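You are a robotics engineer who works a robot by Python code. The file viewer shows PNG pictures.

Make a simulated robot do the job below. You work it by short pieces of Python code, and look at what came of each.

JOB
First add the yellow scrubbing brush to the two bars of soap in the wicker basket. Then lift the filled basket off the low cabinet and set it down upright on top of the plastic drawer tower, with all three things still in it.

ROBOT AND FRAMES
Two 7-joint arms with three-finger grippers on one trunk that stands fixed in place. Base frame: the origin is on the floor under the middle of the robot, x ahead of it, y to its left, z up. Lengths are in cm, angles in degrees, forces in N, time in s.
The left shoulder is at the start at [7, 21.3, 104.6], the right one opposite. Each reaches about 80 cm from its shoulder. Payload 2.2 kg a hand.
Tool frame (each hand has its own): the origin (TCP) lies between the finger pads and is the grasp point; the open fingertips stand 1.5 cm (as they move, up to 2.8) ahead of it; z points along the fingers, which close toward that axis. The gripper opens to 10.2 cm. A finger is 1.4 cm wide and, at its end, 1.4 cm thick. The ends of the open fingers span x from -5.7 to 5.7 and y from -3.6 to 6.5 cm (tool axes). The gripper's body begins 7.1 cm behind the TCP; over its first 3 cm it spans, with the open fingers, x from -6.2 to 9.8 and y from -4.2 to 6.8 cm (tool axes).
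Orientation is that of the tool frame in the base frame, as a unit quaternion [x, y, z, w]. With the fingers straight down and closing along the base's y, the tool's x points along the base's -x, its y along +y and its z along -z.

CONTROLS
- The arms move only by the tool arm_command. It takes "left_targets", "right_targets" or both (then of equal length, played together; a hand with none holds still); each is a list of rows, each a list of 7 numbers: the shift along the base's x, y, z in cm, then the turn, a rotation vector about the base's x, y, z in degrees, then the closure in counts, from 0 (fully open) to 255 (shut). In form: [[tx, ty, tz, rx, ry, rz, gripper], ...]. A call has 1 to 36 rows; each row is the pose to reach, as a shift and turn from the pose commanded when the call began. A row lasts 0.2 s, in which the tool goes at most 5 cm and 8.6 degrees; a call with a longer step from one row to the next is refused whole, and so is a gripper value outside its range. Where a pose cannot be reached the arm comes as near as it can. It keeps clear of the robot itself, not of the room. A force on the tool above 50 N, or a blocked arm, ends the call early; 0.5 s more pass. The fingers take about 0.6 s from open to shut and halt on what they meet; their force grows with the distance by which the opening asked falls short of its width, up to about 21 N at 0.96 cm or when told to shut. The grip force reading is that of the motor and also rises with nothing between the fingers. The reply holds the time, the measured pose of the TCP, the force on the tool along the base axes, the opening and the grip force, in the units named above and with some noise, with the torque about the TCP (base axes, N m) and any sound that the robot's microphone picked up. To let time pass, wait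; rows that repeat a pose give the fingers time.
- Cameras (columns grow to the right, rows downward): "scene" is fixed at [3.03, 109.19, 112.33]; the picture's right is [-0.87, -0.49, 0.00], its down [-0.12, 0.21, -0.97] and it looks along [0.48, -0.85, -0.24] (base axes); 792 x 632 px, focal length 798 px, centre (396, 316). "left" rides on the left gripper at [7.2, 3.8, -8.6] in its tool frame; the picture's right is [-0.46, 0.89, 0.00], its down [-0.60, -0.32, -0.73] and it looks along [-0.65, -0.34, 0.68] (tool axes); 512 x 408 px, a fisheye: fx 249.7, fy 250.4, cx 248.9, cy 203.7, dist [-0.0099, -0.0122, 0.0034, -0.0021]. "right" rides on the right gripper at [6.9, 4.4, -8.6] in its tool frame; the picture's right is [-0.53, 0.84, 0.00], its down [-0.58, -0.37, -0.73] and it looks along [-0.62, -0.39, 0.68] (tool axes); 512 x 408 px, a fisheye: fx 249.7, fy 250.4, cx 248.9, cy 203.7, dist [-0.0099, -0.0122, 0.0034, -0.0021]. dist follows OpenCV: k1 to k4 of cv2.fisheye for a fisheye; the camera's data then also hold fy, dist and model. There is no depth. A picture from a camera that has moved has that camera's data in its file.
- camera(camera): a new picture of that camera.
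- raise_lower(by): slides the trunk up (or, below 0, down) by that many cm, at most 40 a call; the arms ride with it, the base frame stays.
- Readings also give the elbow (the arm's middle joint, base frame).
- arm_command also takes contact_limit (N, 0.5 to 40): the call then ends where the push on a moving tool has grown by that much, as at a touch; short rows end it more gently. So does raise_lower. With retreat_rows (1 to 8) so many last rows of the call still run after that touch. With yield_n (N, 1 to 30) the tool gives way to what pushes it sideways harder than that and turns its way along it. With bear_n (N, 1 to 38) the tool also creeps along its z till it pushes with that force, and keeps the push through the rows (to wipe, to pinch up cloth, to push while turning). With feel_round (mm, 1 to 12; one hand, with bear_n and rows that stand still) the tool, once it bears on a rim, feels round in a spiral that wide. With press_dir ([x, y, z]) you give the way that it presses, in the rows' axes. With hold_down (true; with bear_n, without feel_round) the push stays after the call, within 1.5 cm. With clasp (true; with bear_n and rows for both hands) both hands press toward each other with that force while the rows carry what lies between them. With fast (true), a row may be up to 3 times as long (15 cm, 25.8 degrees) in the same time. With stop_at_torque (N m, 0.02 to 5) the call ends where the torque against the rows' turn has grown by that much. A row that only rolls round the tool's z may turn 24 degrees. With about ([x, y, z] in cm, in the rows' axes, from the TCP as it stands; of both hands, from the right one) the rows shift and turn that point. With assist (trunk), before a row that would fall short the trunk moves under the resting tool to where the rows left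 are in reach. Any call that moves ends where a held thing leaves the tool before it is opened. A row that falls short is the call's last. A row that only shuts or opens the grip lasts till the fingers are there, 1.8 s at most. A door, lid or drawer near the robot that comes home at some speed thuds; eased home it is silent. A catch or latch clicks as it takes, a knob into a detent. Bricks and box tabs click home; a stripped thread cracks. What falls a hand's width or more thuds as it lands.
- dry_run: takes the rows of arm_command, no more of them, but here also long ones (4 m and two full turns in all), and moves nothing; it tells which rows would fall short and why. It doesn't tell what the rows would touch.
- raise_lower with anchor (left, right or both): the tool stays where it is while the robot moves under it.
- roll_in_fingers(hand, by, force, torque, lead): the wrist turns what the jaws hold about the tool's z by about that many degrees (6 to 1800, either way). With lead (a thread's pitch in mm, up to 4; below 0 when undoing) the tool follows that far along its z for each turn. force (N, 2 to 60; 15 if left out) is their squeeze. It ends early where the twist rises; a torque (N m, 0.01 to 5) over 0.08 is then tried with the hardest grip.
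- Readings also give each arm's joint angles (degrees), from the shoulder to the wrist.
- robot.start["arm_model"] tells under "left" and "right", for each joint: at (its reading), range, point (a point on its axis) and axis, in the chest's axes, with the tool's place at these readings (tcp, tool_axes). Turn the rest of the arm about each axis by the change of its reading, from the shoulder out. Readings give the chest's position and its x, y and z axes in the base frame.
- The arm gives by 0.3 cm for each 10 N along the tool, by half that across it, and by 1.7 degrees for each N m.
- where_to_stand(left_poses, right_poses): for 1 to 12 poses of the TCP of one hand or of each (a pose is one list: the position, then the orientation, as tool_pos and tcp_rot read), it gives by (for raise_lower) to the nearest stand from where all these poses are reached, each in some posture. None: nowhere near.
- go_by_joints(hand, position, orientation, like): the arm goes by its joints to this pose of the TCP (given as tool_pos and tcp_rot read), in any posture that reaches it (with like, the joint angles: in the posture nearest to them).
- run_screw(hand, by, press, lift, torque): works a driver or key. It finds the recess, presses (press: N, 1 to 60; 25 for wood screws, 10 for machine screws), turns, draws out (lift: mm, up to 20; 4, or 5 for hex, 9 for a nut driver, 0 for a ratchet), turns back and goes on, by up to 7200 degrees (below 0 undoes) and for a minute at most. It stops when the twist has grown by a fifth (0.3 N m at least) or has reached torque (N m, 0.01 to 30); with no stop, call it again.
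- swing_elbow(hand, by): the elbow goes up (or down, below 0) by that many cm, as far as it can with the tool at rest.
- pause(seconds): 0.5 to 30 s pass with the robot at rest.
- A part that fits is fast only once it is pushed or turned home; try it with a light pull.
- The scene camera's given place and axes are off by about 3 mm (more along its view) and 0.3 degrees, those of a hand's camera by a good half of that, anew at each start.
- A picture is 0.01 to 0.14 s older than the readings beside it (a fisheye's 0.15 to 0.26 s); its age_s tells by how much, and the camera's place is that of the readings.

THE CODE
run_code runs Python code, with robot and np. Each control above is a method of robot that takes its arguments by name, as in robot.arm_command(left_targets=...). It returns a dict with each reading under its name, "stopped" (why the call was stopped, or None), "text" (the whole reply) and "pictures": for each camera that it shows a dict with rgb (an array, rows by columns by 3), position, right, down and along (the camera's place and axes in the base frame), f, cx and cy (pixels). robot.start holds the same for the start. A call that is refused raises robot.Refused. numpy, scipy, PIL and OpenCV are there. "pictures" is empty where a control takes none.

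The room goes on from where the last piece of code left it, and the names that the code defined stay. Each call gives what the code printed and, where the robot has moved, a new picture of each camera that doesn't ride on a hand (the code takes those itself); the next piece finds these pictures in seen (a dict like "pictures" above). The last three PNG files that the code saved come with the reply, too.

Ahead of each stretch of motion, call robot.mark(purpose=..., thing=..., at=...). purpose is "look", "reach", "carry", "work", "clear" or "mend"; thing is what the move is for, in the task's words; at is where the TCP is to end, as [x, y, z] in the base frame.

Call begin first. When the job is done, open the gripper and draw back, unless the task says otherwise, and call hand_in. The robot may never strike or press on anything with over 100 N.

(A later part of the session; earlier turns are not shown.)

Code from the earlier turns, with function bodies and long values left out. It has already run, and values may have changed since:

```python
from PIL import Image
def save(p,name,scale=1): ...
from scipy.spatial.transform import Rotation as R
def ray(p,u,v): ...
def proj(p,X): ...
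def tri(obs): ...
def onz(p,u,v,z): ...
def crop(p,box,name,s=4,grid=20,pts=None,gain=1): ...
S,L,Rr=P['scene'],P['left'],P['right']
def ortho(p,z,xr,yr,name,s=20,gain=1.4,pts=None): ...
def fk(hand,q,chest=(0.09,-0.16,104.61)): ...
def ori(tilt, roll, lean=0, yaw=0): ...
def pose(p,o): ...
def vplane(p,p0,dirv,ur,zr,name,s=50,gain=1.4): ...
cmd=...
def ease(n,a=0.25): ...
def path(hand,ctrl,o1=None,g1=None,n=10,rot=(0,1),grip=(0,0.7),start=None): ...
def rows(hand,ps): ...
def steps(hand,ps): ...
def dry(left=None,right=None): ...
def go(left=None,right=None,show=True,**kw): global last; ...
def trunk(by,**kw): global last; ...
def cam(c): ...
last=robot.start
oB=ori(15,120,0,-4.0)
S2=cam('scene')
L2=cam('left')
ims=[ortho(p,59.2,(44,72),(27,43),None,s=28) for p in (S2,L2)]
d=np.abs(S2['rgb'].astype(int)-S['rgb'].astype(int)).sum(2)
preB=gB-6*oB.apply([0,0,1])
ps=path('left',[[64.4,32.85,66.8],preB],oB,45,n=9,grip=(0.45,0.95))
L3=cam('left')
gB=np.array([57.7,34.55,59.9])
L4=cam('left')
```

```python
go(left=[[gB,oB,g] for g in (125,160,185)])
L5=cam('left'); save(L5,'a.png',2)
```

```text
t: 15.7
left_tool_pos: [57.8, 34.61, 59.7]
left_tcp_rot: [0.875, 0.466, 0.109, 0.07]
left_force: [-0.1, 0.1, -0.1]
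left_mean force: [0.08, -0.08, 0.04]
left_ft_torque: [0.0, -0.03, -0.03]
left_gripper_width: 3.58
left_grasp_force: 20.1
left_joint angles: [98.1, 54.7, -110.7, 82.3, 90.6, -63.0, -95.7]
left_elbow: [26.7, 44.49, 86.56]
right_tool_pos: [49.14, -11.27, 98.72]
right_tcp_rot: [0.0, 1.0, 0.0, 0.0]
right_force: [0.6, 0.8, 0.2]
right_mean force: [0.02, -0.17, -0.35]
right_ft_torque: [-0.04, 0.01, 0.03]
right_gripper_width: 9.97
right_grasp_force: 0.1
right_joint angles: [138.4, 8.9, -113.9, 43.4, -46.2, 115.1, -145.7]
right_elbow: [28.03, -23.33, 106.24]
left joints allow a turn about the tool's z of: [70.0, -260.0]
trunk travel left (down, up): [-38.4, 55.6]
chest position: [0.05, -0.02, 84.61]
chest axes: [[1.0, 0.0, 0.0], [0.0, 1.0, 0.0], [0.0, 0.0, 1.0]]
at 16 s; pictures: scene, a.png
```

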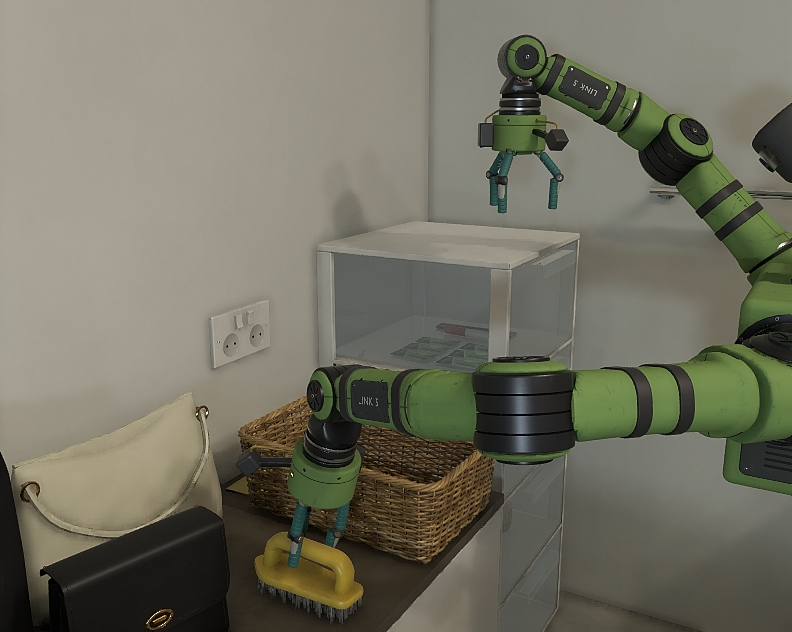

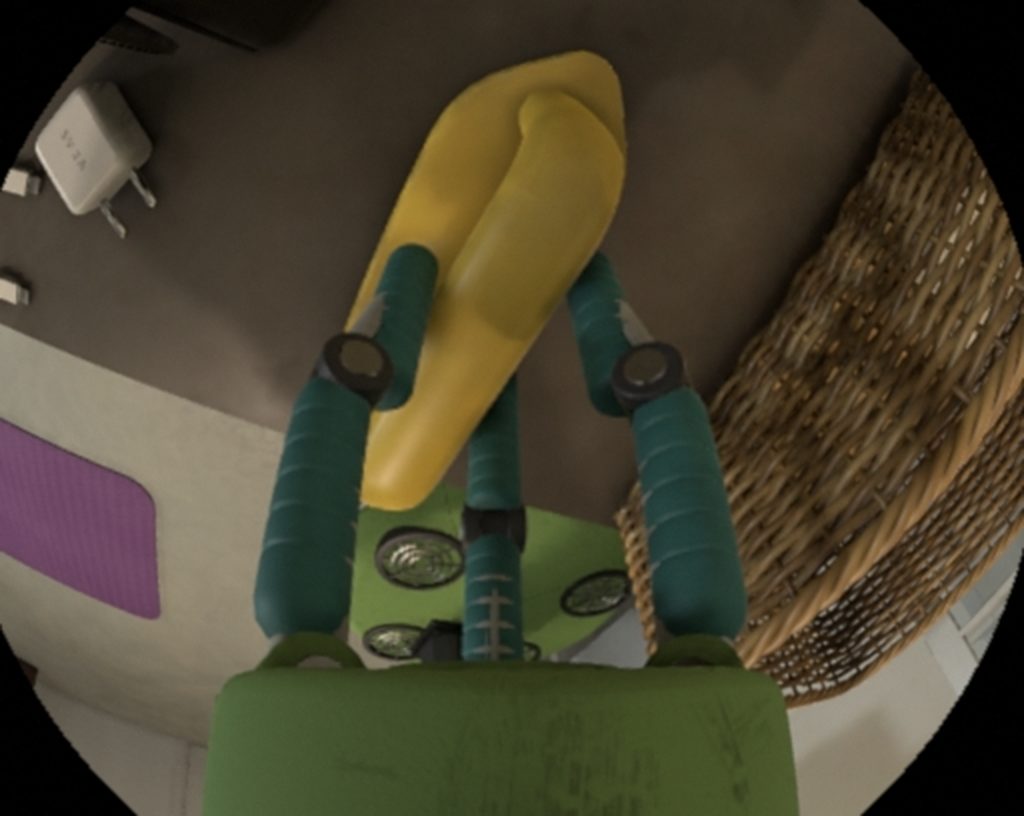

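```python
oB2=ori(15,120,0,-2.0)
plB=np.array([58.0,9.7,60.3])
robot.mark(purpose='carry',thing='yellow scrubbing brush',at=plB.tolist())
ps=path('left',[[57.7,34.55,76.5],[58,9.7,76.5],[58,9.7,62.0]],oB2,n=19)
print(steps('left',ps)); t=dry(left=ps); print(t)
if t.startswith('every'):
    go(left=ps)
    L6=cam('left'); save(L6,'a.png',2)
    R6=cam('right'); save(R6,'b.png',2)
```

```text
(np.float64(3.14), np.float64(0.14))
every row is in reach
t: 19.9
left_tool_pos: [58.0, 9.63, 61.9]
left_tcp_rot: [0.868, 0.48, 0.111, 0.067]
left_force: [-1.5, 0.6, -2.0]
left_ft_torque: [0.02, 0.01, -0.01]
left_gripper_width: 3.55
left_grasp_force: 18.1
left_joint angles: [100.3, 23.8, -109.7, 83.7, 88.3, -67.7, -61.2]
left_elbow: [35.36, 31.05, 88.56]
right_tool_pos: [49.16, -11.27, 98.71]
right_tcp_rot: [0.0, 1.0, 0.0, 0.0]
right_force: [-0.9, 0.4, -0.3]
right_ft_torque: [0.03, -0.03, -0.01]
right_gripper_width: 9.97
right_grasp_force: 0.0
right_joint angles: [138.4, 8.9, -113.9, 43.4, -46.2, 115.1, -145.7]
right_elbow: [28.03, -23.33, 106.24]
left joints allow a turn about the tool's z of: [110.0, -230.0]
trunk travel left (down, up): [-38.4, 55.6]
chest position: [0.07, -0.02, 84.61]
chest axes: [[1.0, 0.0, -0.0003], [0.0, 1.0, 0.0], [0.0003, 0.0, 1.0]]
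at 20 s; pictures: scene, a.png, b.png
```

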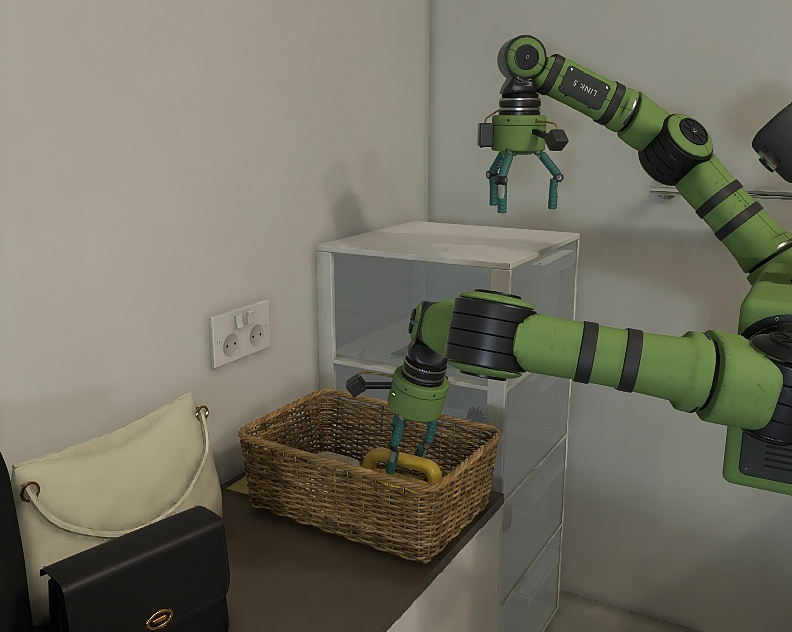

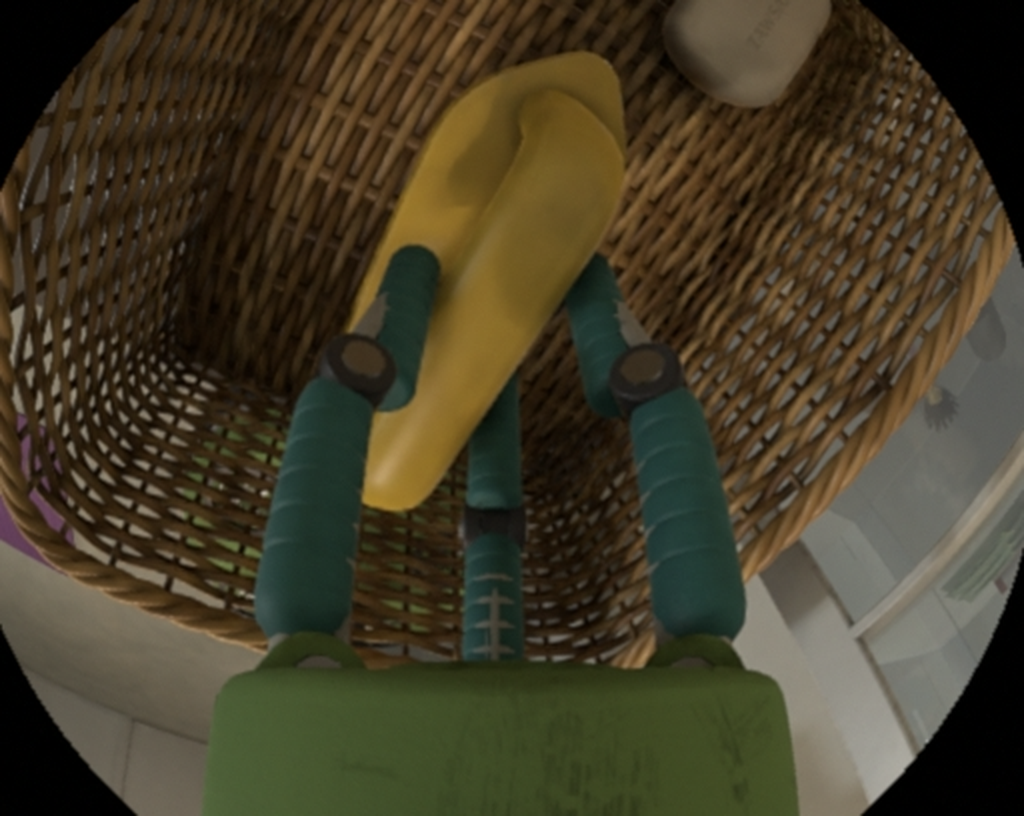

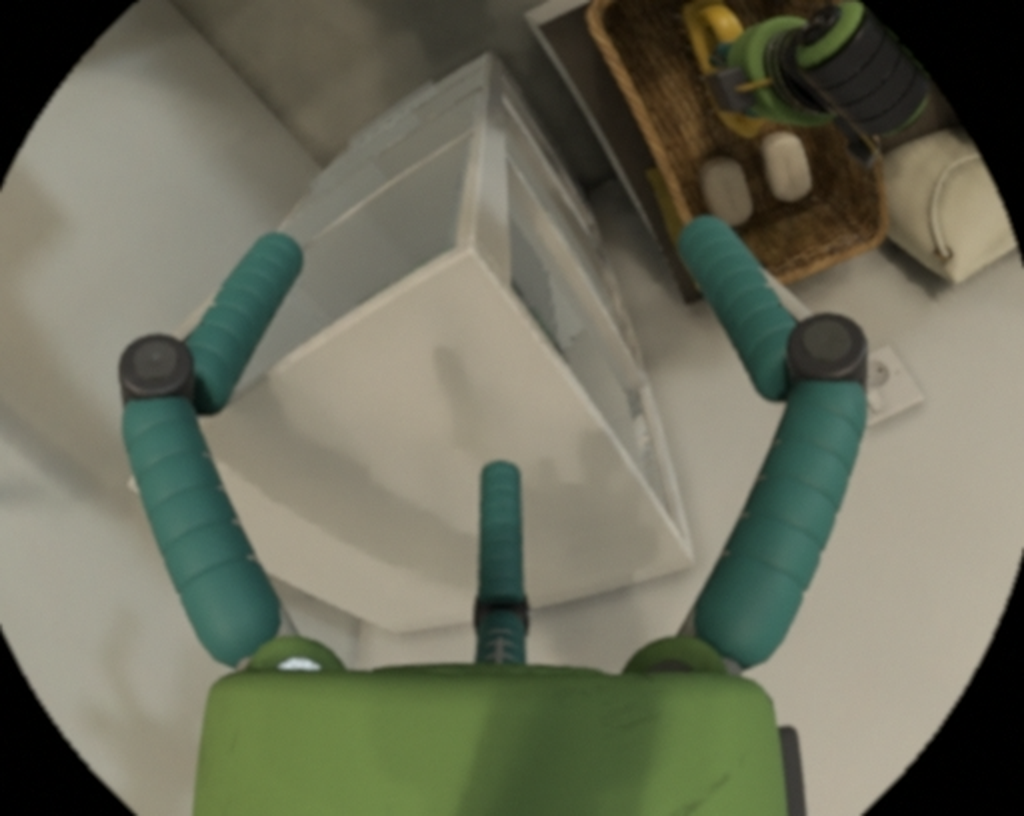

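```python
ps=[[np.array([58,9.7,z]),oB2,185] for z in np.arange(61.6,59.5,-0.4)]
go(left=ps,contact_limit=3)
ims=[ortho(p,64.2,(42,85),(-6,27),None,s=20) for p in (L6,R6)]
Image.fromarray(np.hstack([np.array(i) for i in ims])).save('a.png')
ims=[ortho(p,64.2,(42,85),(-6,27),None,s=20) for p in (L,L3)]
Image.fromarray(np.hstack([np.array(i) for i in ims])).save('b.png')
print('tower near left',tri([(S,509,263.5),(Rr,242,66),(R6,234,123.5)]))
print('tower far left',tri([(S,316,245),(Rr,327.5,208),(L,187,264),(R6,346,280)]))
print('tower near right',tri([(S,579,233),(L,29,224),(R6,65,242.5)]))
print('tower far right',tri([(S,413,221),(Rr,205,252),(R6,197,315.5)]))
```

```text
t: 21.4
left_tool_pos: [57.99, 9.73, 60.81]
left_tcp_rot: [0.868, 0.48, 0.11, 0.068]
left_force: [0.7, -0.3, -0.6]
left_ft_torque: [-0.03, -0.02, 0.01]
left_gripper_width: 3.55
left_grasp_force: 18.8
left_joint angles: [99.0, 23.9, -109.8, 83.7, 87.1, -66.9, -60.8]
left_elbow: [35.36, 30.98, 88.64]
right_tool_pos: [49.15, -11.29, 98.72]
right_tcp_rot: [0.001, 1.0, 0.0, 0.0]
right_force: [-0.1, 0.2, -0.1]
right_ft_torque: [0.04, 0.0, 0.0]
right_gripper_width: 9.97
right_grasp_force: 0.0
right_joint angles: [138.4, 8.9, -113.9, 43.4, -46.2, 115.1, -145.8]
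right_elbow: [28.03, -23.33, 106.24]
left joints allow a turn about the tool's z of: [110.0, -230.0]
trunk travel left (down, up): [-38.3, 55.7]
chest position: [0.05, -0.02, 84.6]
chest axes: [[1.0, 0.0, -0.0001], [0.0, 1.0, 0.0], [0.0001, 0.0, 1.0]]
stopped in row 5 (left hand): the force on the tool changed by as much as was asked; the commanded pose now lies on the row's line, as far along as the tool got
tower near left (array([ 50.48, -13.45,  88.65]), [[0.8, 0.4], [-0.2, -0.7], [1.5, 2.5]])
tower far left (array([ 89.14, -13.84,  87.96]), [[2.3, 4.3], [0.5, -1.0], [0.3, 2.4], [0.6, 1.9]])
tower near right (array([ 50.06, -49.15,  89.17]), [[-1.9, 1.1], [-0.8, -0.2], [-0.7, 0.4]])
tower far right (array([ 88.42, -51.52,  88.56]), [[2.4, 2.7], [0.1, 0.8], [1.6, 1.7]])
at 21 s; pictures: scene, a.png, b.png
```

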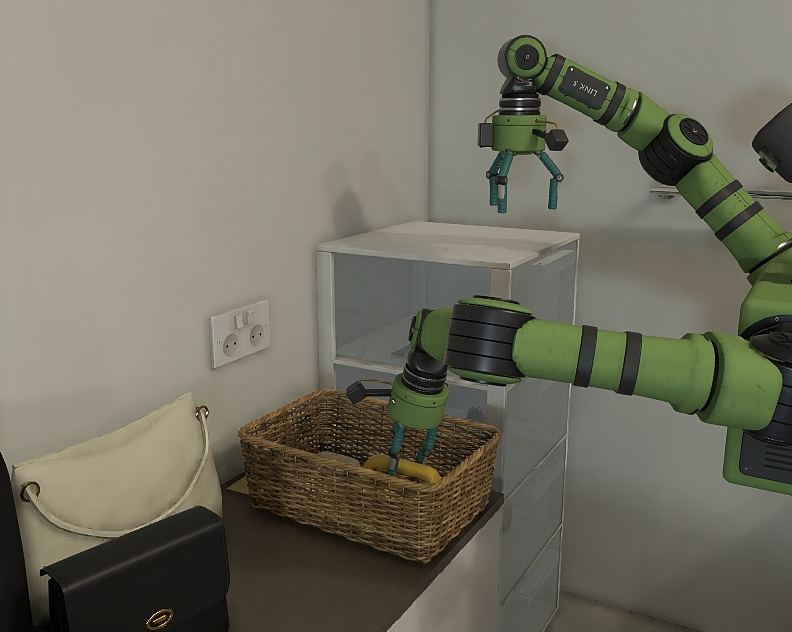

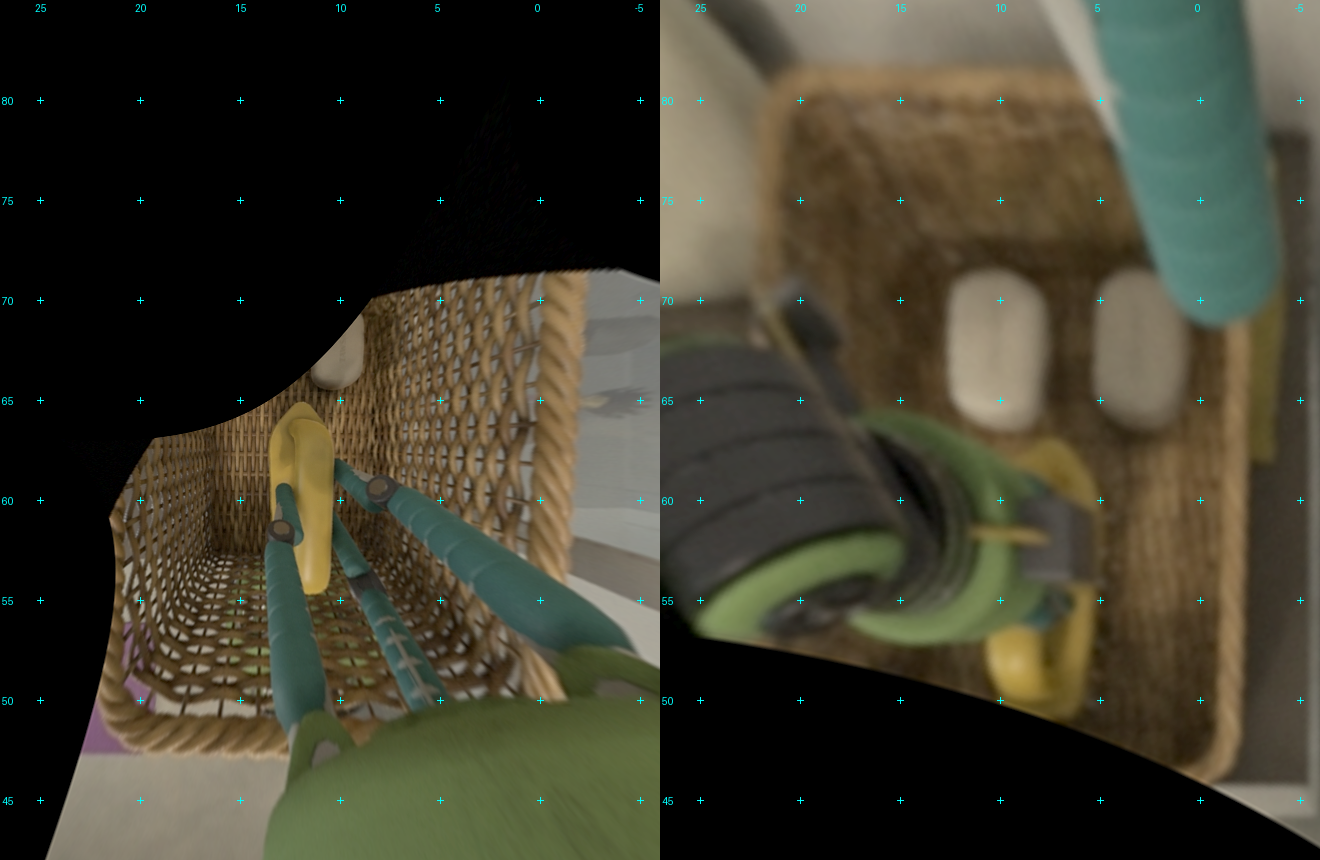

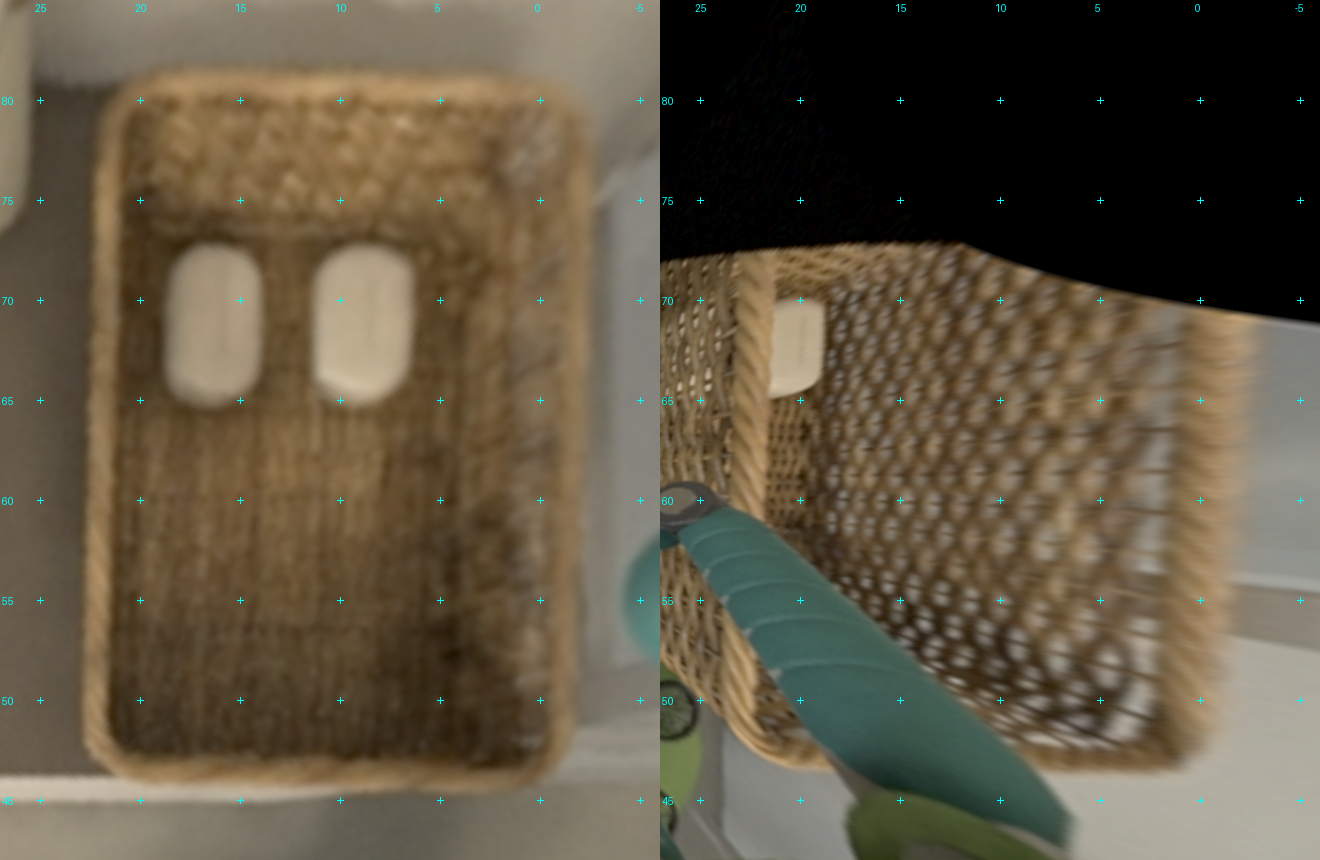

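```python
from scipy.optimize import least_squares
CH=np.array([0.05,-0.02,84.6])
def ik(hand,p,o,q0,j3,chest=CH):
    def f(q):
        P_,R_,_=fk(hand,q,chest)
        return np.r_[P_-p,20*(R.from_matrix(R_)*o.inv()).as_rotvec(),0.3*(q[2]-j3)]
    s=least_squares(f,q0); return s.x,s.cost
def dtower(X):
    lo=np.array([50.4,-51.3,0]);hi=np.array([88.8,-13.4,88.6])
    return np.linalg.norm(np.maximum(0,np.maximum(lo-X,X-hi)),axis=-1)
def clear(hand,q,chest=CH):
    P_,R_,pts=fk(hand,q,chest); t=np.linspace(0,1,40)[:,None]
    return dtower(pts[3]+t*(pts[5]-pts[3])).min().round(1), dtower(pts[4]+t*(pts[5]-pts[4])).min().round(1), dtower(pts[5]+t*(P_+2.5*R_[:,2]-pts[5])).min().round(1)
oL=ori(45,120,4,-1.5); oR=ori(45,60,-2,-1.5)
gL=np.array([58,21.6,63.2]); gR=np.array([69.5,-1.4,63.2])
c0=np.array([63.6,10.1,0])
def placed(c1,dyaw):
    Rz=R.from_euler('z',dyaw,degrees=True)
    return (Rz.apply(gL-c0)+c1,Rz*oL),(Rz.apply(gR-c0)+c1,Rz*oR)
(pl,ol),(pr,or_)=placed(np.array([68.2,-28,4]),-2.5)
np.set_printoptions(suppress=True,precision=1,linewidth=160)
for name,p,o in [('pre',gR-8*oR.apply([0,0,1]),oR),('grasp',gR,oR),('place',pr,or_)]:
    print(name); q=np.array([110,0,-140,60,-50,30,-90.])
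    for j3 in [-145,-130,-115,-100,-80,-60,-45,-30,-15,0]:
        q,c=ik('right',p,o,q,j3); print(q,round(c,3),fk('right',q,CH)[2][3],*clear('right',q))
print('left place'); q=np.array([110,-10,-130,50,90,-60,-40.])
for j3 in [-145,-130,-115,-100,-80,-60,-45]:
    q,c=ik('left',pl,ol,q,j3); print(q,round(c,3),fk('left',q,CH)[2][3])
```

```text
pre
[ 125.9   -3.8 -145.    86.8 -101.2   35.5  -16.5] 0.0 [ 32.7 -17.7 100.3] 9.5 9.1 11.8
[ 117.2    5.8 -130.    86.8 -110.8   49.   -22.2] 0.0 [ 34.8 -22.2  96.8] 8.0 7.2 11.8
[ 107.1   12.1 -115.    86.8 -119.6   60.5  -28.8] 0.0 [ 36.1 -25.1  92.3] 7.1 6.0 11.8
[  96.4   15.4 -100.    86.8 -128.2   70.2  -36. ] 0.0 [ 36.7 -26.6  87.4] 6.6 5.5 11.8
[  81.8   15.4  -80.    86.8 -140.6   81.1  -46.9] 0.0 [ 36.6 -26.6  80.8] 6.6 5.6 11.8
[  67.6   10.4  -60.    86.7 -155.2   89.5  -60.3] 0.0 [ 35.4 -24.3  74.5] 7.4 6.4 11.8
[  57.9    2.9  -45.    86.7 -168.6   93.6  -72.8] 0.0 [ 33.7 -20.9  70.3] 8.6 7.8 11.8
[  49.8   -7.7  -30.    86.7 -184.    94.5  -87.2] 0.0 [ 31.3 -15.9  67.3] 10.2 9.9 11.8
[  44.1  -21.   -15.    86.7 -200.2   91.3 -102.3] 0.0 [28.4 -9.9 66.5] 11.6 11.6 11.8
[  42.1  -34.8    0.    86.7 -214.6   84.3 -115.7] 0.0 [25.8 -4.1 68.1] 11.9 11.9 11.8
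grasp
[ 110.2   -5.6 -145.    66.4  -99.6   33.8  -27.7] 0.0 [ 35.9 -16.8  92.7] 6.6 5.8 11.9
[ 103.9    1.4 -130.    66.4 -111.    43.6  -31.9] 0.0 [ 36.8 -19.9  90.1] 5.3 4.2 11.9
[  96.3    6.2 -115.    66.4 -121.2   52.3  -37.6] 0.0 [ 37.3 -22.   86.7] 4.6 3.3 11.9
[  88.1    8.7 -100.    66.4 -131.    59.8  -44.2] 0.0 [ 37.3 -23.1  83.1] 4.3 3.0 11.9
[  76.7    8.7  -80.    66.4 -144.3   67.9  -54.2] 0.0 [ 36.6 -23.1  78.1] 4.5 3.3 11.9
[  65.8    4.8  -60.    66.3 -158.6   73.9  -65.7] 0.0 [ 35.2 -21.4  73.5] 5.4 4.4 11.9
[  58.6   -0.7  -45.    66.3 -170.4   76.5  -75.5] 0.0 [ 33.8 -18.9  70.7] 6.5 5.7 11.9
[  52.8   -8.3  -30.    66.3 -183.    77.1  -86. ] 0.0 [ 32.2 -15.6  68.7] 7.9 7.5 11.9
[  49.   -17.3  -15.    66.3 -195.8   75.4  -96.7] 0.0 [ 30.4 -11.7  68. ] 9.4 9.4 11.9
[  47.7  -26.8   -0.    66.3 -208.    71.5 -106.6] 0.0 [28.9 -7.8 68.6] 10.6 10.8 11.9
place
[ 109.2   35.7 -145.    52.9  -54.4   23.5 -109.7] 0.0 [ 31.9 -37.6  90.8] 0.0 0.0 0.0
[ 104.4   39.9 -130.    52.9  -71.8   29.  -103.5] 0.0 [ 31.3 -39.   88.9] 0.0 0.0 0.0
[  98.5   42.7 -115.    52.9  -84.6   34.6 -101.3] 0.0 [ 30.9 -39.9  86.9] 0.0 0.0 0.0
[  91.9   44.2 -100.    52.9  -94.9   39.9 -101.2] 0.0 [ 30.6 -40.3  84.9] 0.0 0.0 0.0
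[  82.9   44.2  -80.    52.9 -107.    46.8 -103.2] 0.0 [ 30.5 -40.3  82.2] 0.0 0.0 0.0
[  74.3   41.9  -60.    52.9 -118.5   53.4 -106.8] 0.0 [ 30.6 -39.6  79.5] 0.0 0.0 0.0
[  68.7   38.6  -45.    52.9 -127.5   58.3 -110.6] 0.0 [ 30.9 -38.6  77.5] 0.0 0.0 0.0
[  64.3   34.   -30.    52.9 -137.3   63.  -115.5] 0.0 [ 31.4 -37.   75.7] 0.0 0.0 0.0
[  61.5   28.1  -15.    52.9 -148.    67.2 -121.5] 0.0 [ 32.1 -34.9  74.2] 0.0 0.0 0.0
[  60.5   21.3    0.    52.8 -159.7   70.4 -128.7] 0.0 [ 32.9 -32.3  73.3] 0.0 0.0 0.0
left place
[ 114.9  -28.8 -145.    53.9  103.7  -38.1  -34.6] 0.0 [31.3  5.3 93.2]
[ 108.4  -22.5 -130.    53.9   85.4  -47.4  -33.5] 0.0 [33.3  7.7 91.4]
[ 100.8  -17.9 -115.    53.9   69.7  -56.3  -36. ] 0.0 [34.7  9.5 88.6]
[  92.5  -15.4 -100.    53.9   55.   -64.3  -40.8] 0.0 [35.4 10.6 85.3]
[ 81.  -15.4 -80.   53.9  35.7 -72.8 -49.8] 0.0 [35.1 10.6 80.7]
[ 70.  -19.3 -60.   53.9  15.7 -78.1 -61. ] 0.0 [33.5  9.  76.5]
[ 62.7 -24.5 -45.   53.9   0.1 -79.3 -70.3] 0.0 [31.6  7.  74.2]
at 21 s; pictures: none, as the robot has not moved
```

```python
for dz in [0,12,20]:
  for gx in [63,64.5,66,67.5]:
    for lean in [0,4]:
        o=ori(45,60,lean,-1.5); p=np.array([gx,-1.35,63.2]); q=np.array([110,0,-140,60,-100,35,-30.]); out=[]
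        for j3 in [-140,-130,-115,-100]:
            q,c=ik('right',p,o,q,j3,CH+[0,0,dz]); out.append([float(v) for v in clear('right',q,CH+[0,0,dz])[:2]])
        print(dz,gx,lean,out,q[3].round())
crop(seen['scene'],(460,20,792,300),'a.png',4,gain=1.2,pts=list(fk('right',last['right_joint angles'],CH)[2]))
```

```text
0 63 0 [[9.3, 8.3], [8.3, 7.2], [7.5, 6.3], [7.3, 6.1]] 87.0
0 63 4 [[9.9, 8.9], [8.8, 7.6], [7.9, 6.6], [7.6, 6.4]] 85.0
0 64.5 0 [[8.5, 7.6], [7.6, 6.5], [6.8, 5.6], [6.5, 5.3]] 82.0
0 64.5 4 [[9.1, 8.1], [8.1, 6.9], [7.2, 5.9], [6.9, 5.6]] 81.0
0 66 0 [[7.8, 6.9], [6.9, 5.8], [6.1, 4.9], [5.8, 4.6]] 78.0
0 66 4 [[8.5, 7.5], [7.5, 6.3], [6.6, 5.3], [6.3, 5.0]] 76.0
0 67.5 0 [[7.2, 6.3], [6.3, 5.2], [5.5, 4.3], [5.2, 4.0]] 73.0
0 67.5 4 [[7.9, 6.9], [7.0, 5.8], [6.1, 4.8], [5.7, 4.4]] 71.0
12 63 0 [[8.7, 7.4], [8.1, 6.8], [7.8, 6.6], [8.0, 6.9]] 76.0
12 63 4 [[9.2, 7.9], [8.6, 7.2], [8.2, 6.9], [8.4, 7.2]] 74.0
12 64.5 0 [[8.1, 6.9], [7.5, 6.2], [7.1, 5.9], [7.3, 6.1]] 72.0
12 64.5 4 [[8.7, 7.4], [8.1, 6.7], [7.7, 6.3], [7.8, 6.6]] 70.0
12 66 0 [[7.6, 6.4], [7.0, 5.7], [6.6, 5.3], [6.7, 5.5]] 66.0
12 66 4 [[8.3, 7.0], [7.6, 6.3], [7.2, 5.8], [7.2, 6.0]] 64.0
12 67.5 0 [[7.2, 6.0], [6.6, 5.3], [6.2, 4.9], [6.2, 5.0]] 61.0
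12 67.5 4 [[7.9, 6.7], [7.3, 6.0], [6.9, 5.5], [6.9, 5.5]] 58.0
20 63 0 [[9.3, 8.0], [8.9, 7.7], [8.8, 7.7], [9.0, 8.0]] 62.0
20 63 4 [[9.9, 8.6], [9.6, 8.2], [9.4, 8.1], [9.6, 8.5]] 60.0
20 64.5 0 [[8.9, 7.6], [8.5, 7.3], [8.3, 7.1], [8.5, 7.4]] 56.0
20 64.5 4 [[9.6, 8.3], [9.2, 7.9], [9.0, 7.7], [9.2, 8.0]] 54.0
20 66 0 [[8.6, 7.4], [8.2, 7.0], [8.0, 6.8], [8.1, 7.0]] 50.0
20 66 4 [[9.4, 8.1], [9.0, 7.7], [8.8, 7.5], [8.9, 7.7]] 47.0
20 67.5 0 [[8.4, 7.3], [8.1, 6.9], [7.9, 6.7], [7.9, 6.8]] 42.0
20 67.5 4 [[9.3, 8.2], [9.1, 7.8], [8.9, 7.6], [8.9, 7.6]] 38.0
at 21 s; pictures: a.png
```

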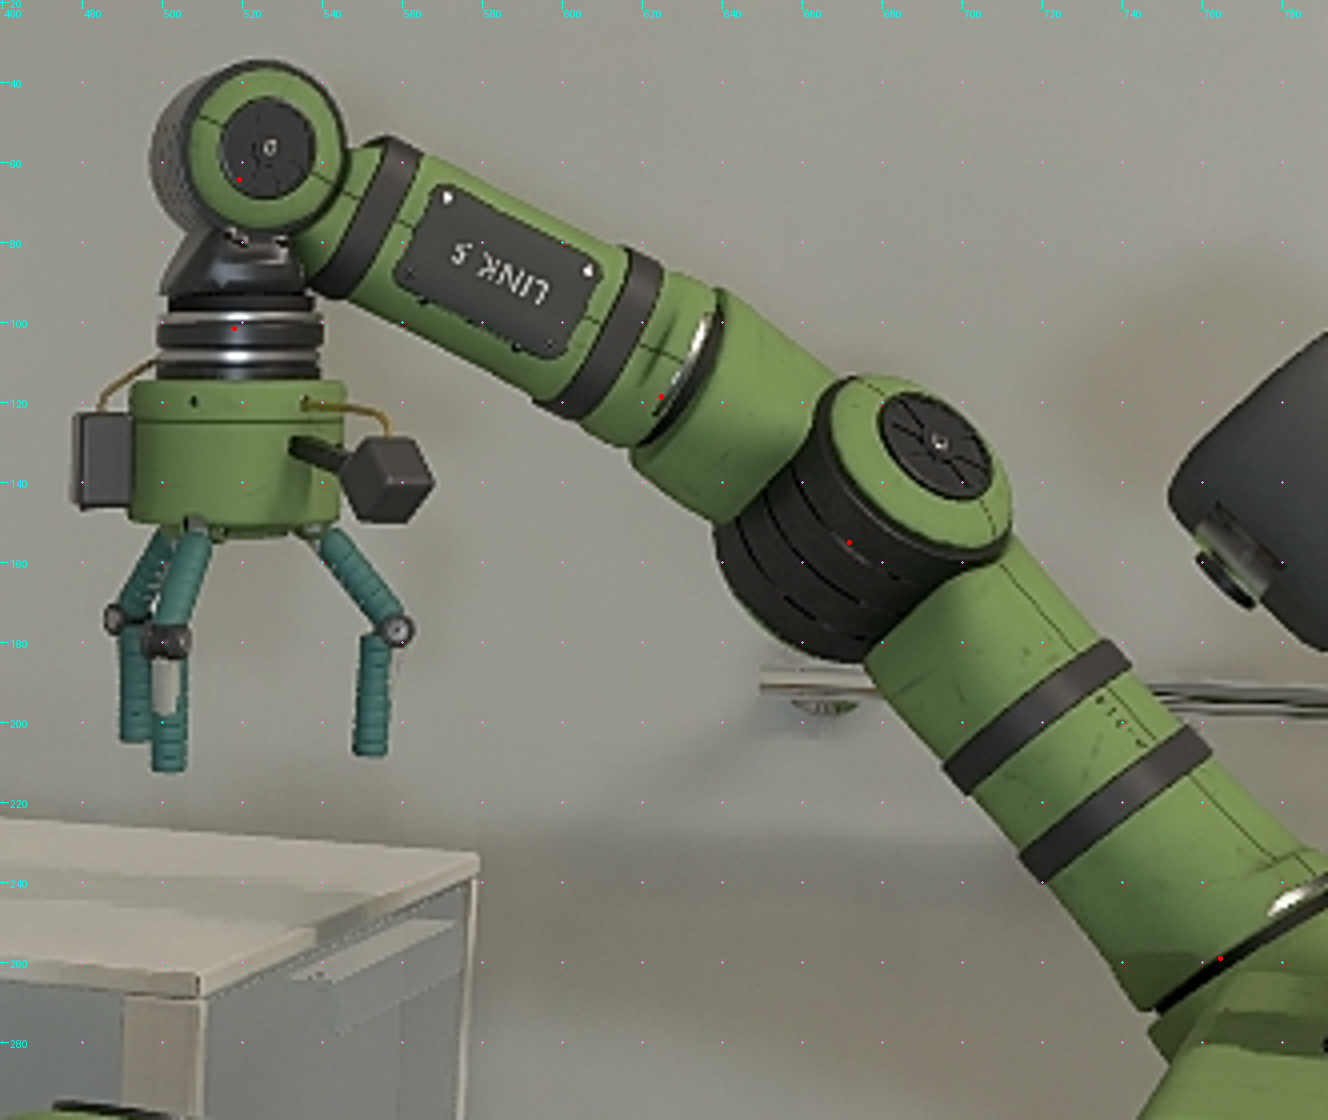

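```python
oL=ori(45,120,5,-1.5); oR=ori(45,60,0,-1.5)
gL=np.array([60,21.5,63.2]); gR=np.array([65.5,-1.3,63.2])
cmd['left'][1]=oB2
cmd['right'][0]=np.array(last['right_tool_pos'],float)
preL=gL-8*oL.apply([0,0,1]); preR=gR-8*oR.apply([0,0,1])
for cx,cy,dy in [(68,-27,0),(68.5,-28,0),(68.5,-29,0),(69,-30,0),(69,-31,0)]:
    (pl,ol),(pr,or_)=placed(np.array([cx,cy,4]),dy)
    Ls=[[np.array([56,10,70.]),oB2,100],[preL,oL,100],[gL,oL,100],[gL+[0,0,4],oL,255],[pl,ol,255],[pl-[0,0,5],ol,255]]
    Rs=[[np.array([48,-2,98.]),ori(10,15),0],[preR,oR,100],[gR,oR,100],[gR+[0,0,4],oR,255],[pr,or_,255],[pr-[0,0,5],or_,255]]
    print(cx,cy,pl-21.35*ol.apply([0,0,1]),dry(Ls,Rs))
```

```text
68 -27 [ 49.3 -13.9  82.2] every row is in reach
68.5 -28 [ 49.8 -14.9  82.2] every row is in reach
68.5 -29 [ 49.8 -15.9  82.2] left hand would fall short: row 6 (row 6: joint 2 at its end (1 is at the shoulder); short by 1.3 cm and 0.0 degrees; the last pose is in reach with the trunk moved by -5.0 cm; with assist the robot looks for a place from which the rows are in reach)
69 -30 [ 50.3 -16.9  82.2] left hand would fall short: row 5, 6 (row 5: joint 2 at its end (1 is at the shoulder); short by 1.1 cm and 0.0 degrees; no clear posture reaches the last pose from here; it does with the tool turned by [-11.0, -27.0, -8.0] degrees about the base axes; with assist the robot looks for a place from which the rows are in reach)
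69 -31 [ 50.3 -17.9  82.2] left hand would fall short: row 5, 6 (row 5: joint 2 at its end (1 is at the shoulder); short by 2.0 cm and 0.0 degrees; no clear posture reaches the last pose from here; it does with the tool turned by [-21.0, -9.0, -20.0] degrees about the base axes; with assist the robot looks for a place from which the rows are in reach)
at 21 s; pictures: scene
```

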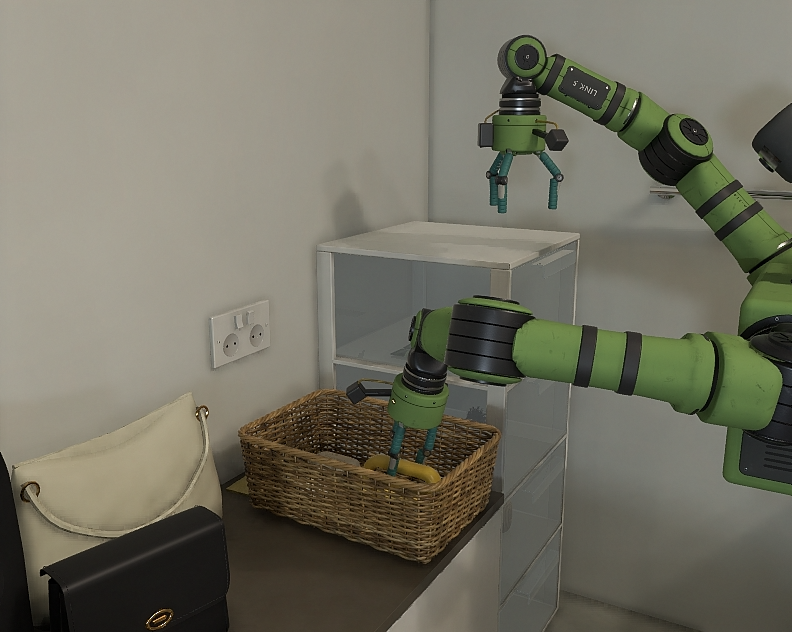

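```python
preL=gL-9.5*oL.apply([0,0,1]); preR=gR-9.5*oR.apply([0,0,1])
psR=path('right',[[50,0,98.7],[54,-1,76],preR],oR,95,n=16,rot=(0,0.95))
q=np.array(last['right_joint angles']); worst=99
for j3 in (-100,-115):
    q=np.array(last['right_joint angles']); out=[]
    for p,o,g in psR:
        q,c=ik('right',p,o,q,j3); cl=clear('right',q); out.append((float(cl[1]),float(cl[2]))); worst=min(worst,cl[1],cl[2]-3)
    print(out)
print(steps('right',psR),worst)
if worst>5.5:
    robot.mark(purpose='clear',thing='yellow scrubbing brush',at=cmd['left'][0].tolist())
    go(left=[[cmd['left'][0],oB2,130]],show=False)
    print(last['left_gripper_width'],last['left_tool_pos'])
    cmd['left'][0]=np.array(last['left_tool_pos'],float)
    psL=path('left',[[56,9.7,72.5],[52,22,72.5],preL],oL,95,n=16,rot=(0.2,0.95))
    print(steps('left',psL)); t=dry(psL,psR); print(t)
    if t.startswith('every'):
        robot.mark(purpose='reach',thing='wicker basket',at=gL.tolist())
        go(psL,psR)
        L7=cam('left'); save(L7,'a.png',2); R7=cam('right'); save(R7,'b.png',2)
        print(clear('right',last['right_joint angles'],np.array(last['chest position'])))
```

```text
[(26.4, 8.1), (26.6, 8.4), (26.8, 9.3), (26.8, 10.6), (26.1, 11.8), (24.6, 12.6), (22.6, 12.9), (20.3, 12.7), (17.8, 12.3), (15.4, 12.1), (13.2, 12.1), (11.2, 12.2), (9.9, 12.3), (9.2, 12.3), (8.8, 12.2), (8.7, 12.2)]
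[(28.2, 8.1), (28.4, 8.4), (28.7, 9.3), (28.6, 10.6), (27.8, 11.8), (26.2, 12.6), (24.0, 12.9), (21.6, 12.7), (19.1, 12.3), (16.8, 12.1), (14.7, 12.1), (12.8, 12.2), (11.2, 12.3), (10.1, 12.3), (9.5, 12.2), (9.3, 12.2)]
(np.float64(3.06), np.float64(6.46)) 5.1
at 21 s; pictures: none, as the robot has not moved
```

```python
robot.mark(purpose='clear',thing='yellow scrubbing brush',at=cmd['left'][0].tolist())
go(left=[[cmd['left'][0],oB2,125]],show=False)
print(last['left_gripper_width'],last['left_tool_pos'])
cmd['left'][0]=np.array(last['left_tool_pos'],float)
psL=path('left',[[56,9.7,72.5],[52,22,72.5],preL],oL,95,n=16,rot=(0.2,0.95))
print(steps('left',psL)); t=dry(psL,psR); print(t)
if t.startswith('every') and last['left_gripper_width']>4.5:
    robot.mark(purpose='reach',thing='wicker basket',at=gL.tolist())
    go(psL,psR)
    L7=cam('left'); save(L7,'a.png',2); R7=cam('right'); save(R7,'b.png',2)
    print(clear('right',last['right_joint angles'],np.array(last['chest position'])))
```

```text
4.95 [57.99, 9.71, 60.83]
(np.float64(1.89), np.float64(3.33))
every row is in reach
t: 25.8
left_tool_pos: [53.33, 22.33, 69.79]
left_tcp_rot: [0.798, 0.464, 0.309, 0.229]
left_force: [-0.7, -0.9, -0.2]
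left_ft_torque: [0.01, 0.02, -0.02]
left_gripper_width: 6.28
left_grasp_force: 0.0
left_joint angles: [109.9, 62.4, -112.7, 126.2, 51.6, -59.0, -42.3]
left_elbow: [22.51, 46.97, 89.2]
right_tool_pos: [58.88, -1.17, 69.93]
right_tcp_rot: [0.473, 0.793, 0.185, 0.335]
right_force: [0.5, 0.0, -0.3]
right_ft_torque: [0.03, 0.03, 0.0]
right_gripper_width: 6.05
right_grasp_force: 0.1
right_joint angles: [121.0, 7.5, -127.3, 98.8, -113.4, 56.6, -15.6]
right_elbow: [33.74, -23.11, 98.82]
left joints allow a turn about the tool's z of: [140.0, -230.0]
right joints allow a turn about the tool's z of: [230.0, -160.0]
trunk travel left (down, up): [-38.3, 55.7]
chest position: [0.04, -0.02, 84.67]
chest axes: [[1.0, 0.0, 0.0001], [0.0, 1.0, 0.0], [-0.0001, 0.0, 1.0]]
(np.float64(11.2), np.float64(10.5), np.float64(12.1))
at 26 s; pictures: scene, a.png, b.png
```

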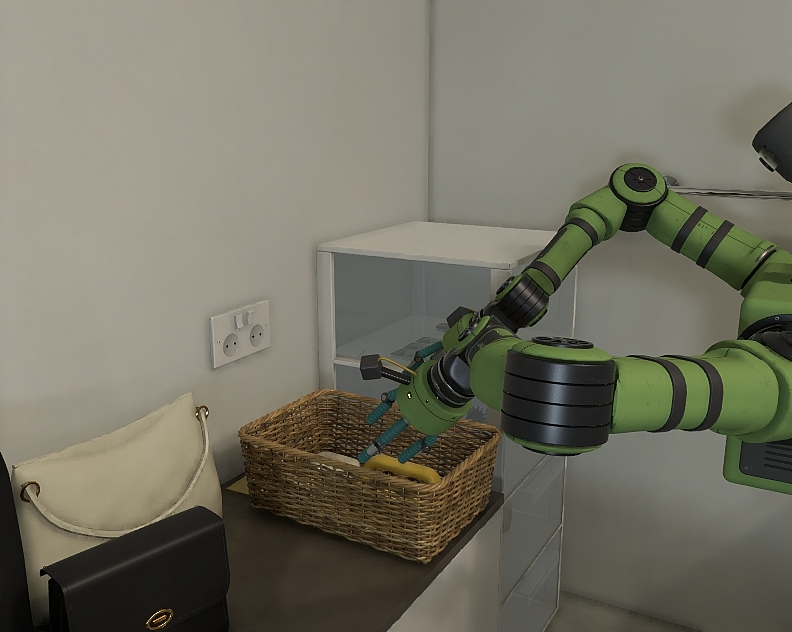

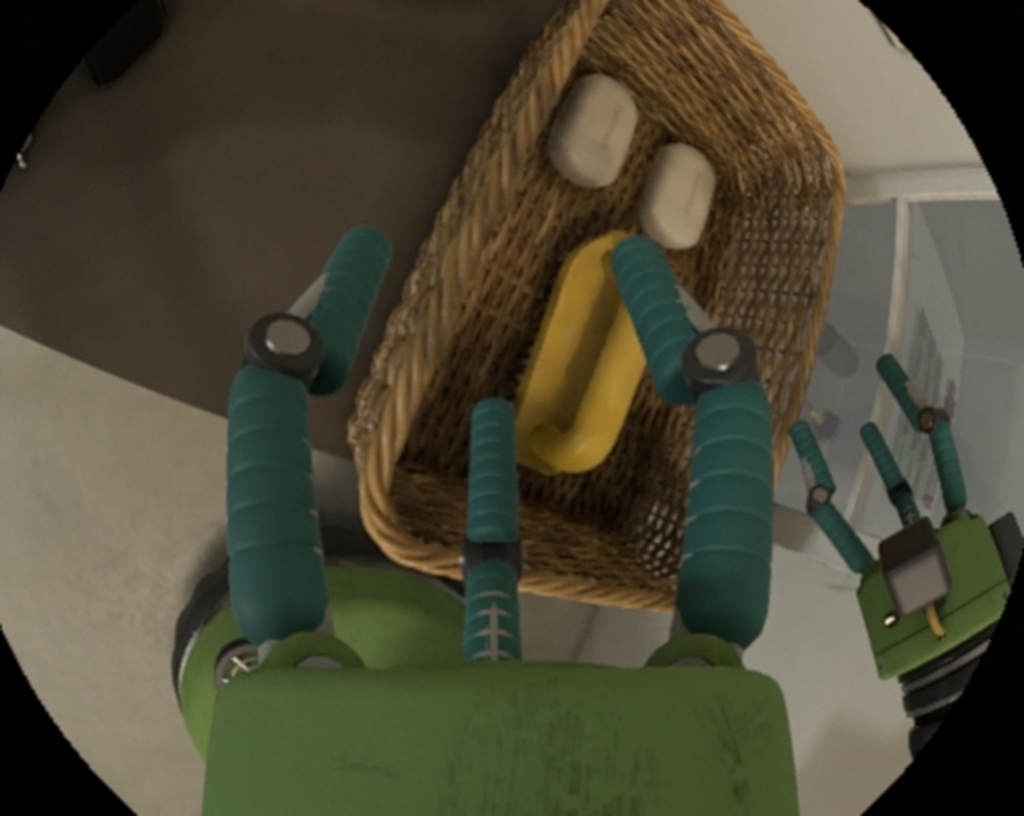

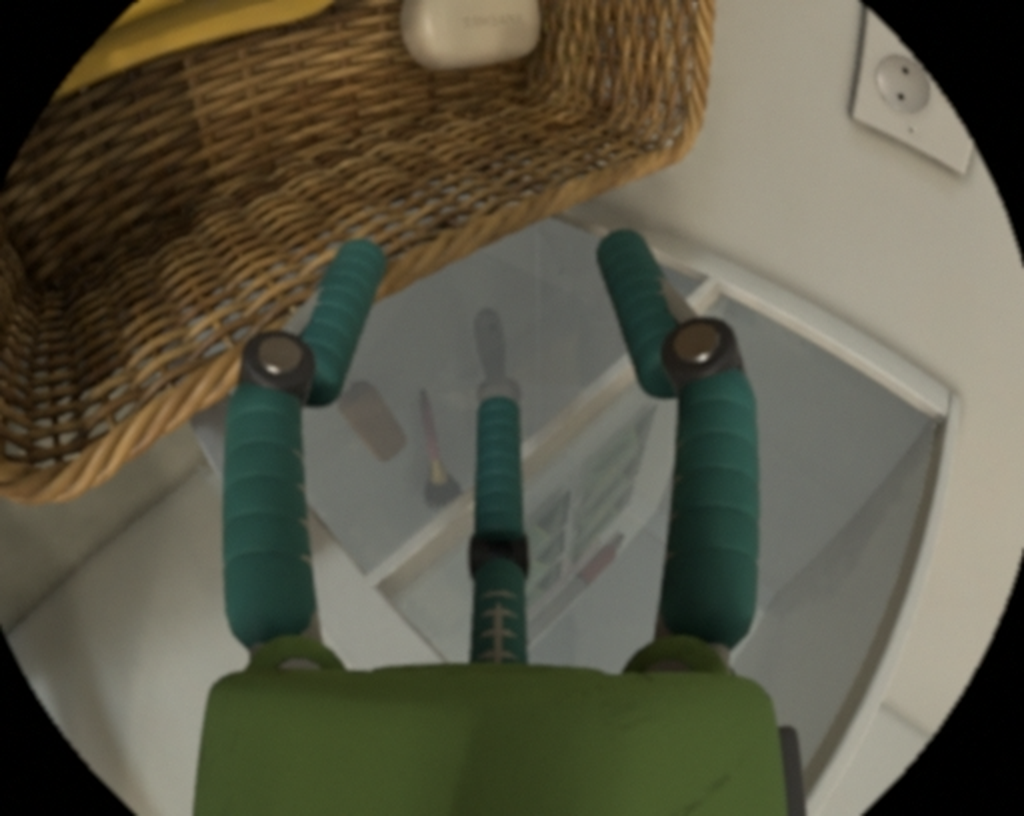

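```python
ims=[ortho(p,63.9,(42,85),(-6,27),None,s=20,pts=[(60,21.92),(65.5,-1.72)]) for p in (L7,R7)]
Image.fromarray(np.hstack([np.array(i) for i in ims])).save('a.png')
np.set_printoptions(precision=2)
print(L7['position'],R7['position'])
q,c=ik('right',gR,oR,np.array(last['right_joint angles']),-127); print(clear('right',q))
```

```text
[52.25 27.51 80.31] [53.17  7.12 76.26]
(np.float64(6.9), np.float64(5.8), np.float64(12.1))
at 26 s; pictures: a.png
```

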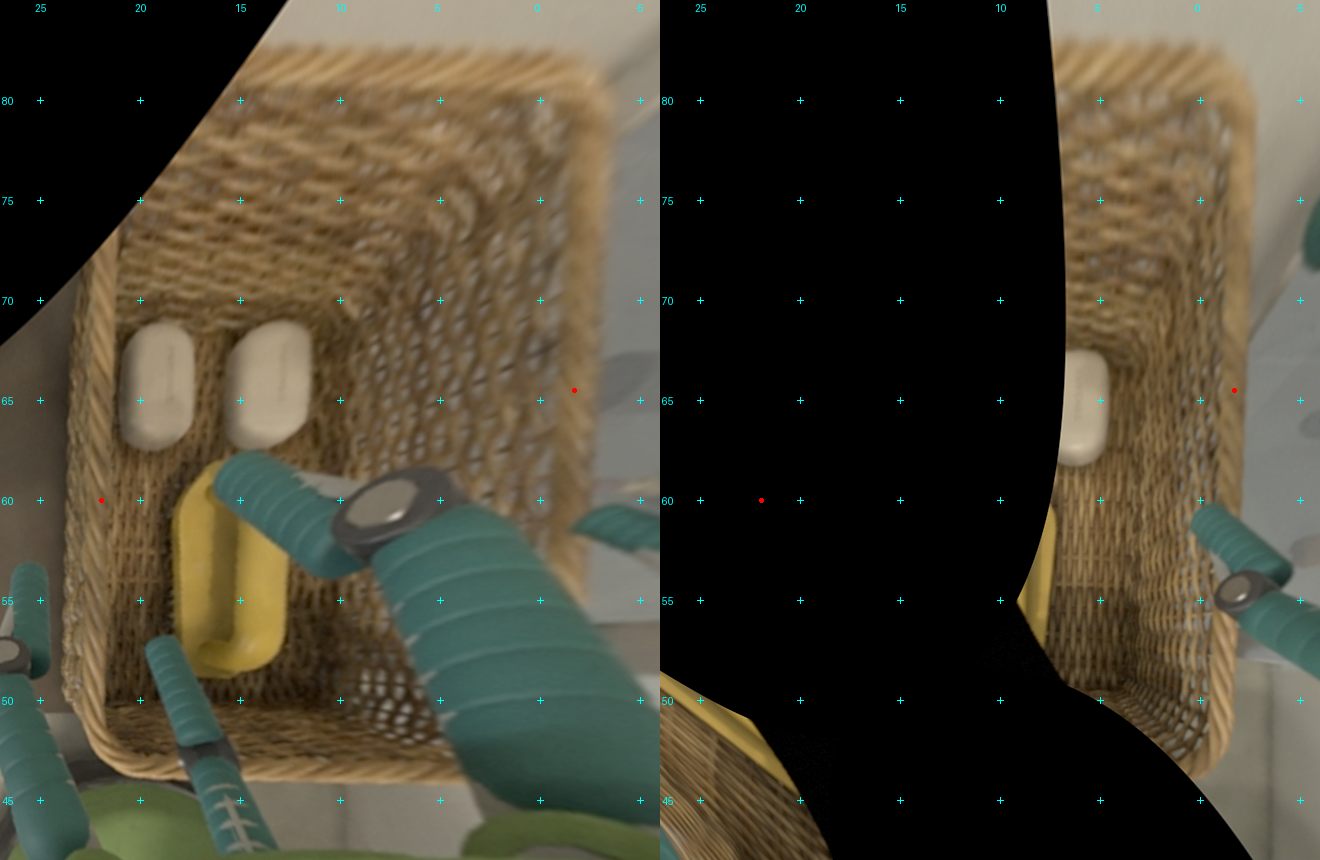

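```python
gL=np.array([60,21.55,63.35]); gR=np.array([65.3,-1.1,63.3])
robot.mark(purpose='reach',thing='wicker basket',at=gL.tolist())
go(path('left',[gL],n=8),path('right',[gR],n=8))
L8=cam('left'); save(L8,'a.png',2); R8=cam('right'); save(R8,'b.png',2)
print(clear('right',last['right_joint angles'],np.array(last['chest position'])))
crop(cam('scene'),(230,260,600,580),'c.png',3,gain=1.3)
```

```text
t: 28.0
left_tool_pos: [60.08, 21.55, 63.32]
left_tcp_rot: [0.798, 0.464, 0.309, 0.229]
left_force: [-0.5, -0.5, 0.8]
left_ft_torque: [0.0, 0.0, 0.01]
left_gripper_width: 6.28
left_grasp_force: 0.0
left_joint angles: [99.1, 52.1, -113.8, 108.7, 44.8, -49.0, -40.7]
left_elbow: [27.58, 43.53, 86.74]
right_tool_pos: [65.38, -1.19, 63.34]
right_tcp_rot: [0.473, 0.793, 0.186, 0.335]
right_force: [0.3, -0.1, 0.1]
right_ft_torque: [-0.02, -0.01, -0.02]
right_gripper_width: 6.05
right_grasp_force: 0.0
right_joint angles: [104.3, 5.5, -124.5, 79.2, -120.4, 53.5, -24.8]
right_elbow: [36.74, -21.82, 90.44]
left joints allow a turn about the tool's z of: [150.0, -300.0]
right joints allow a turn about the tool's z of: [230.0, -150.0]
trunk travel left (down, up): [-38.3, 55.7]
chest position: [0.05, -0.02, 84.65]
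chest axes: [[1.0, 0.0, 0.0001], [0.0, 1.0, 0.0], [-0.0001, 0.0, 1.0]]
(np.float64(6.9), np.float64(5.8), np.float64(12.2))
at 28 s; pictures: scene, a.png, b.png, c.png
```

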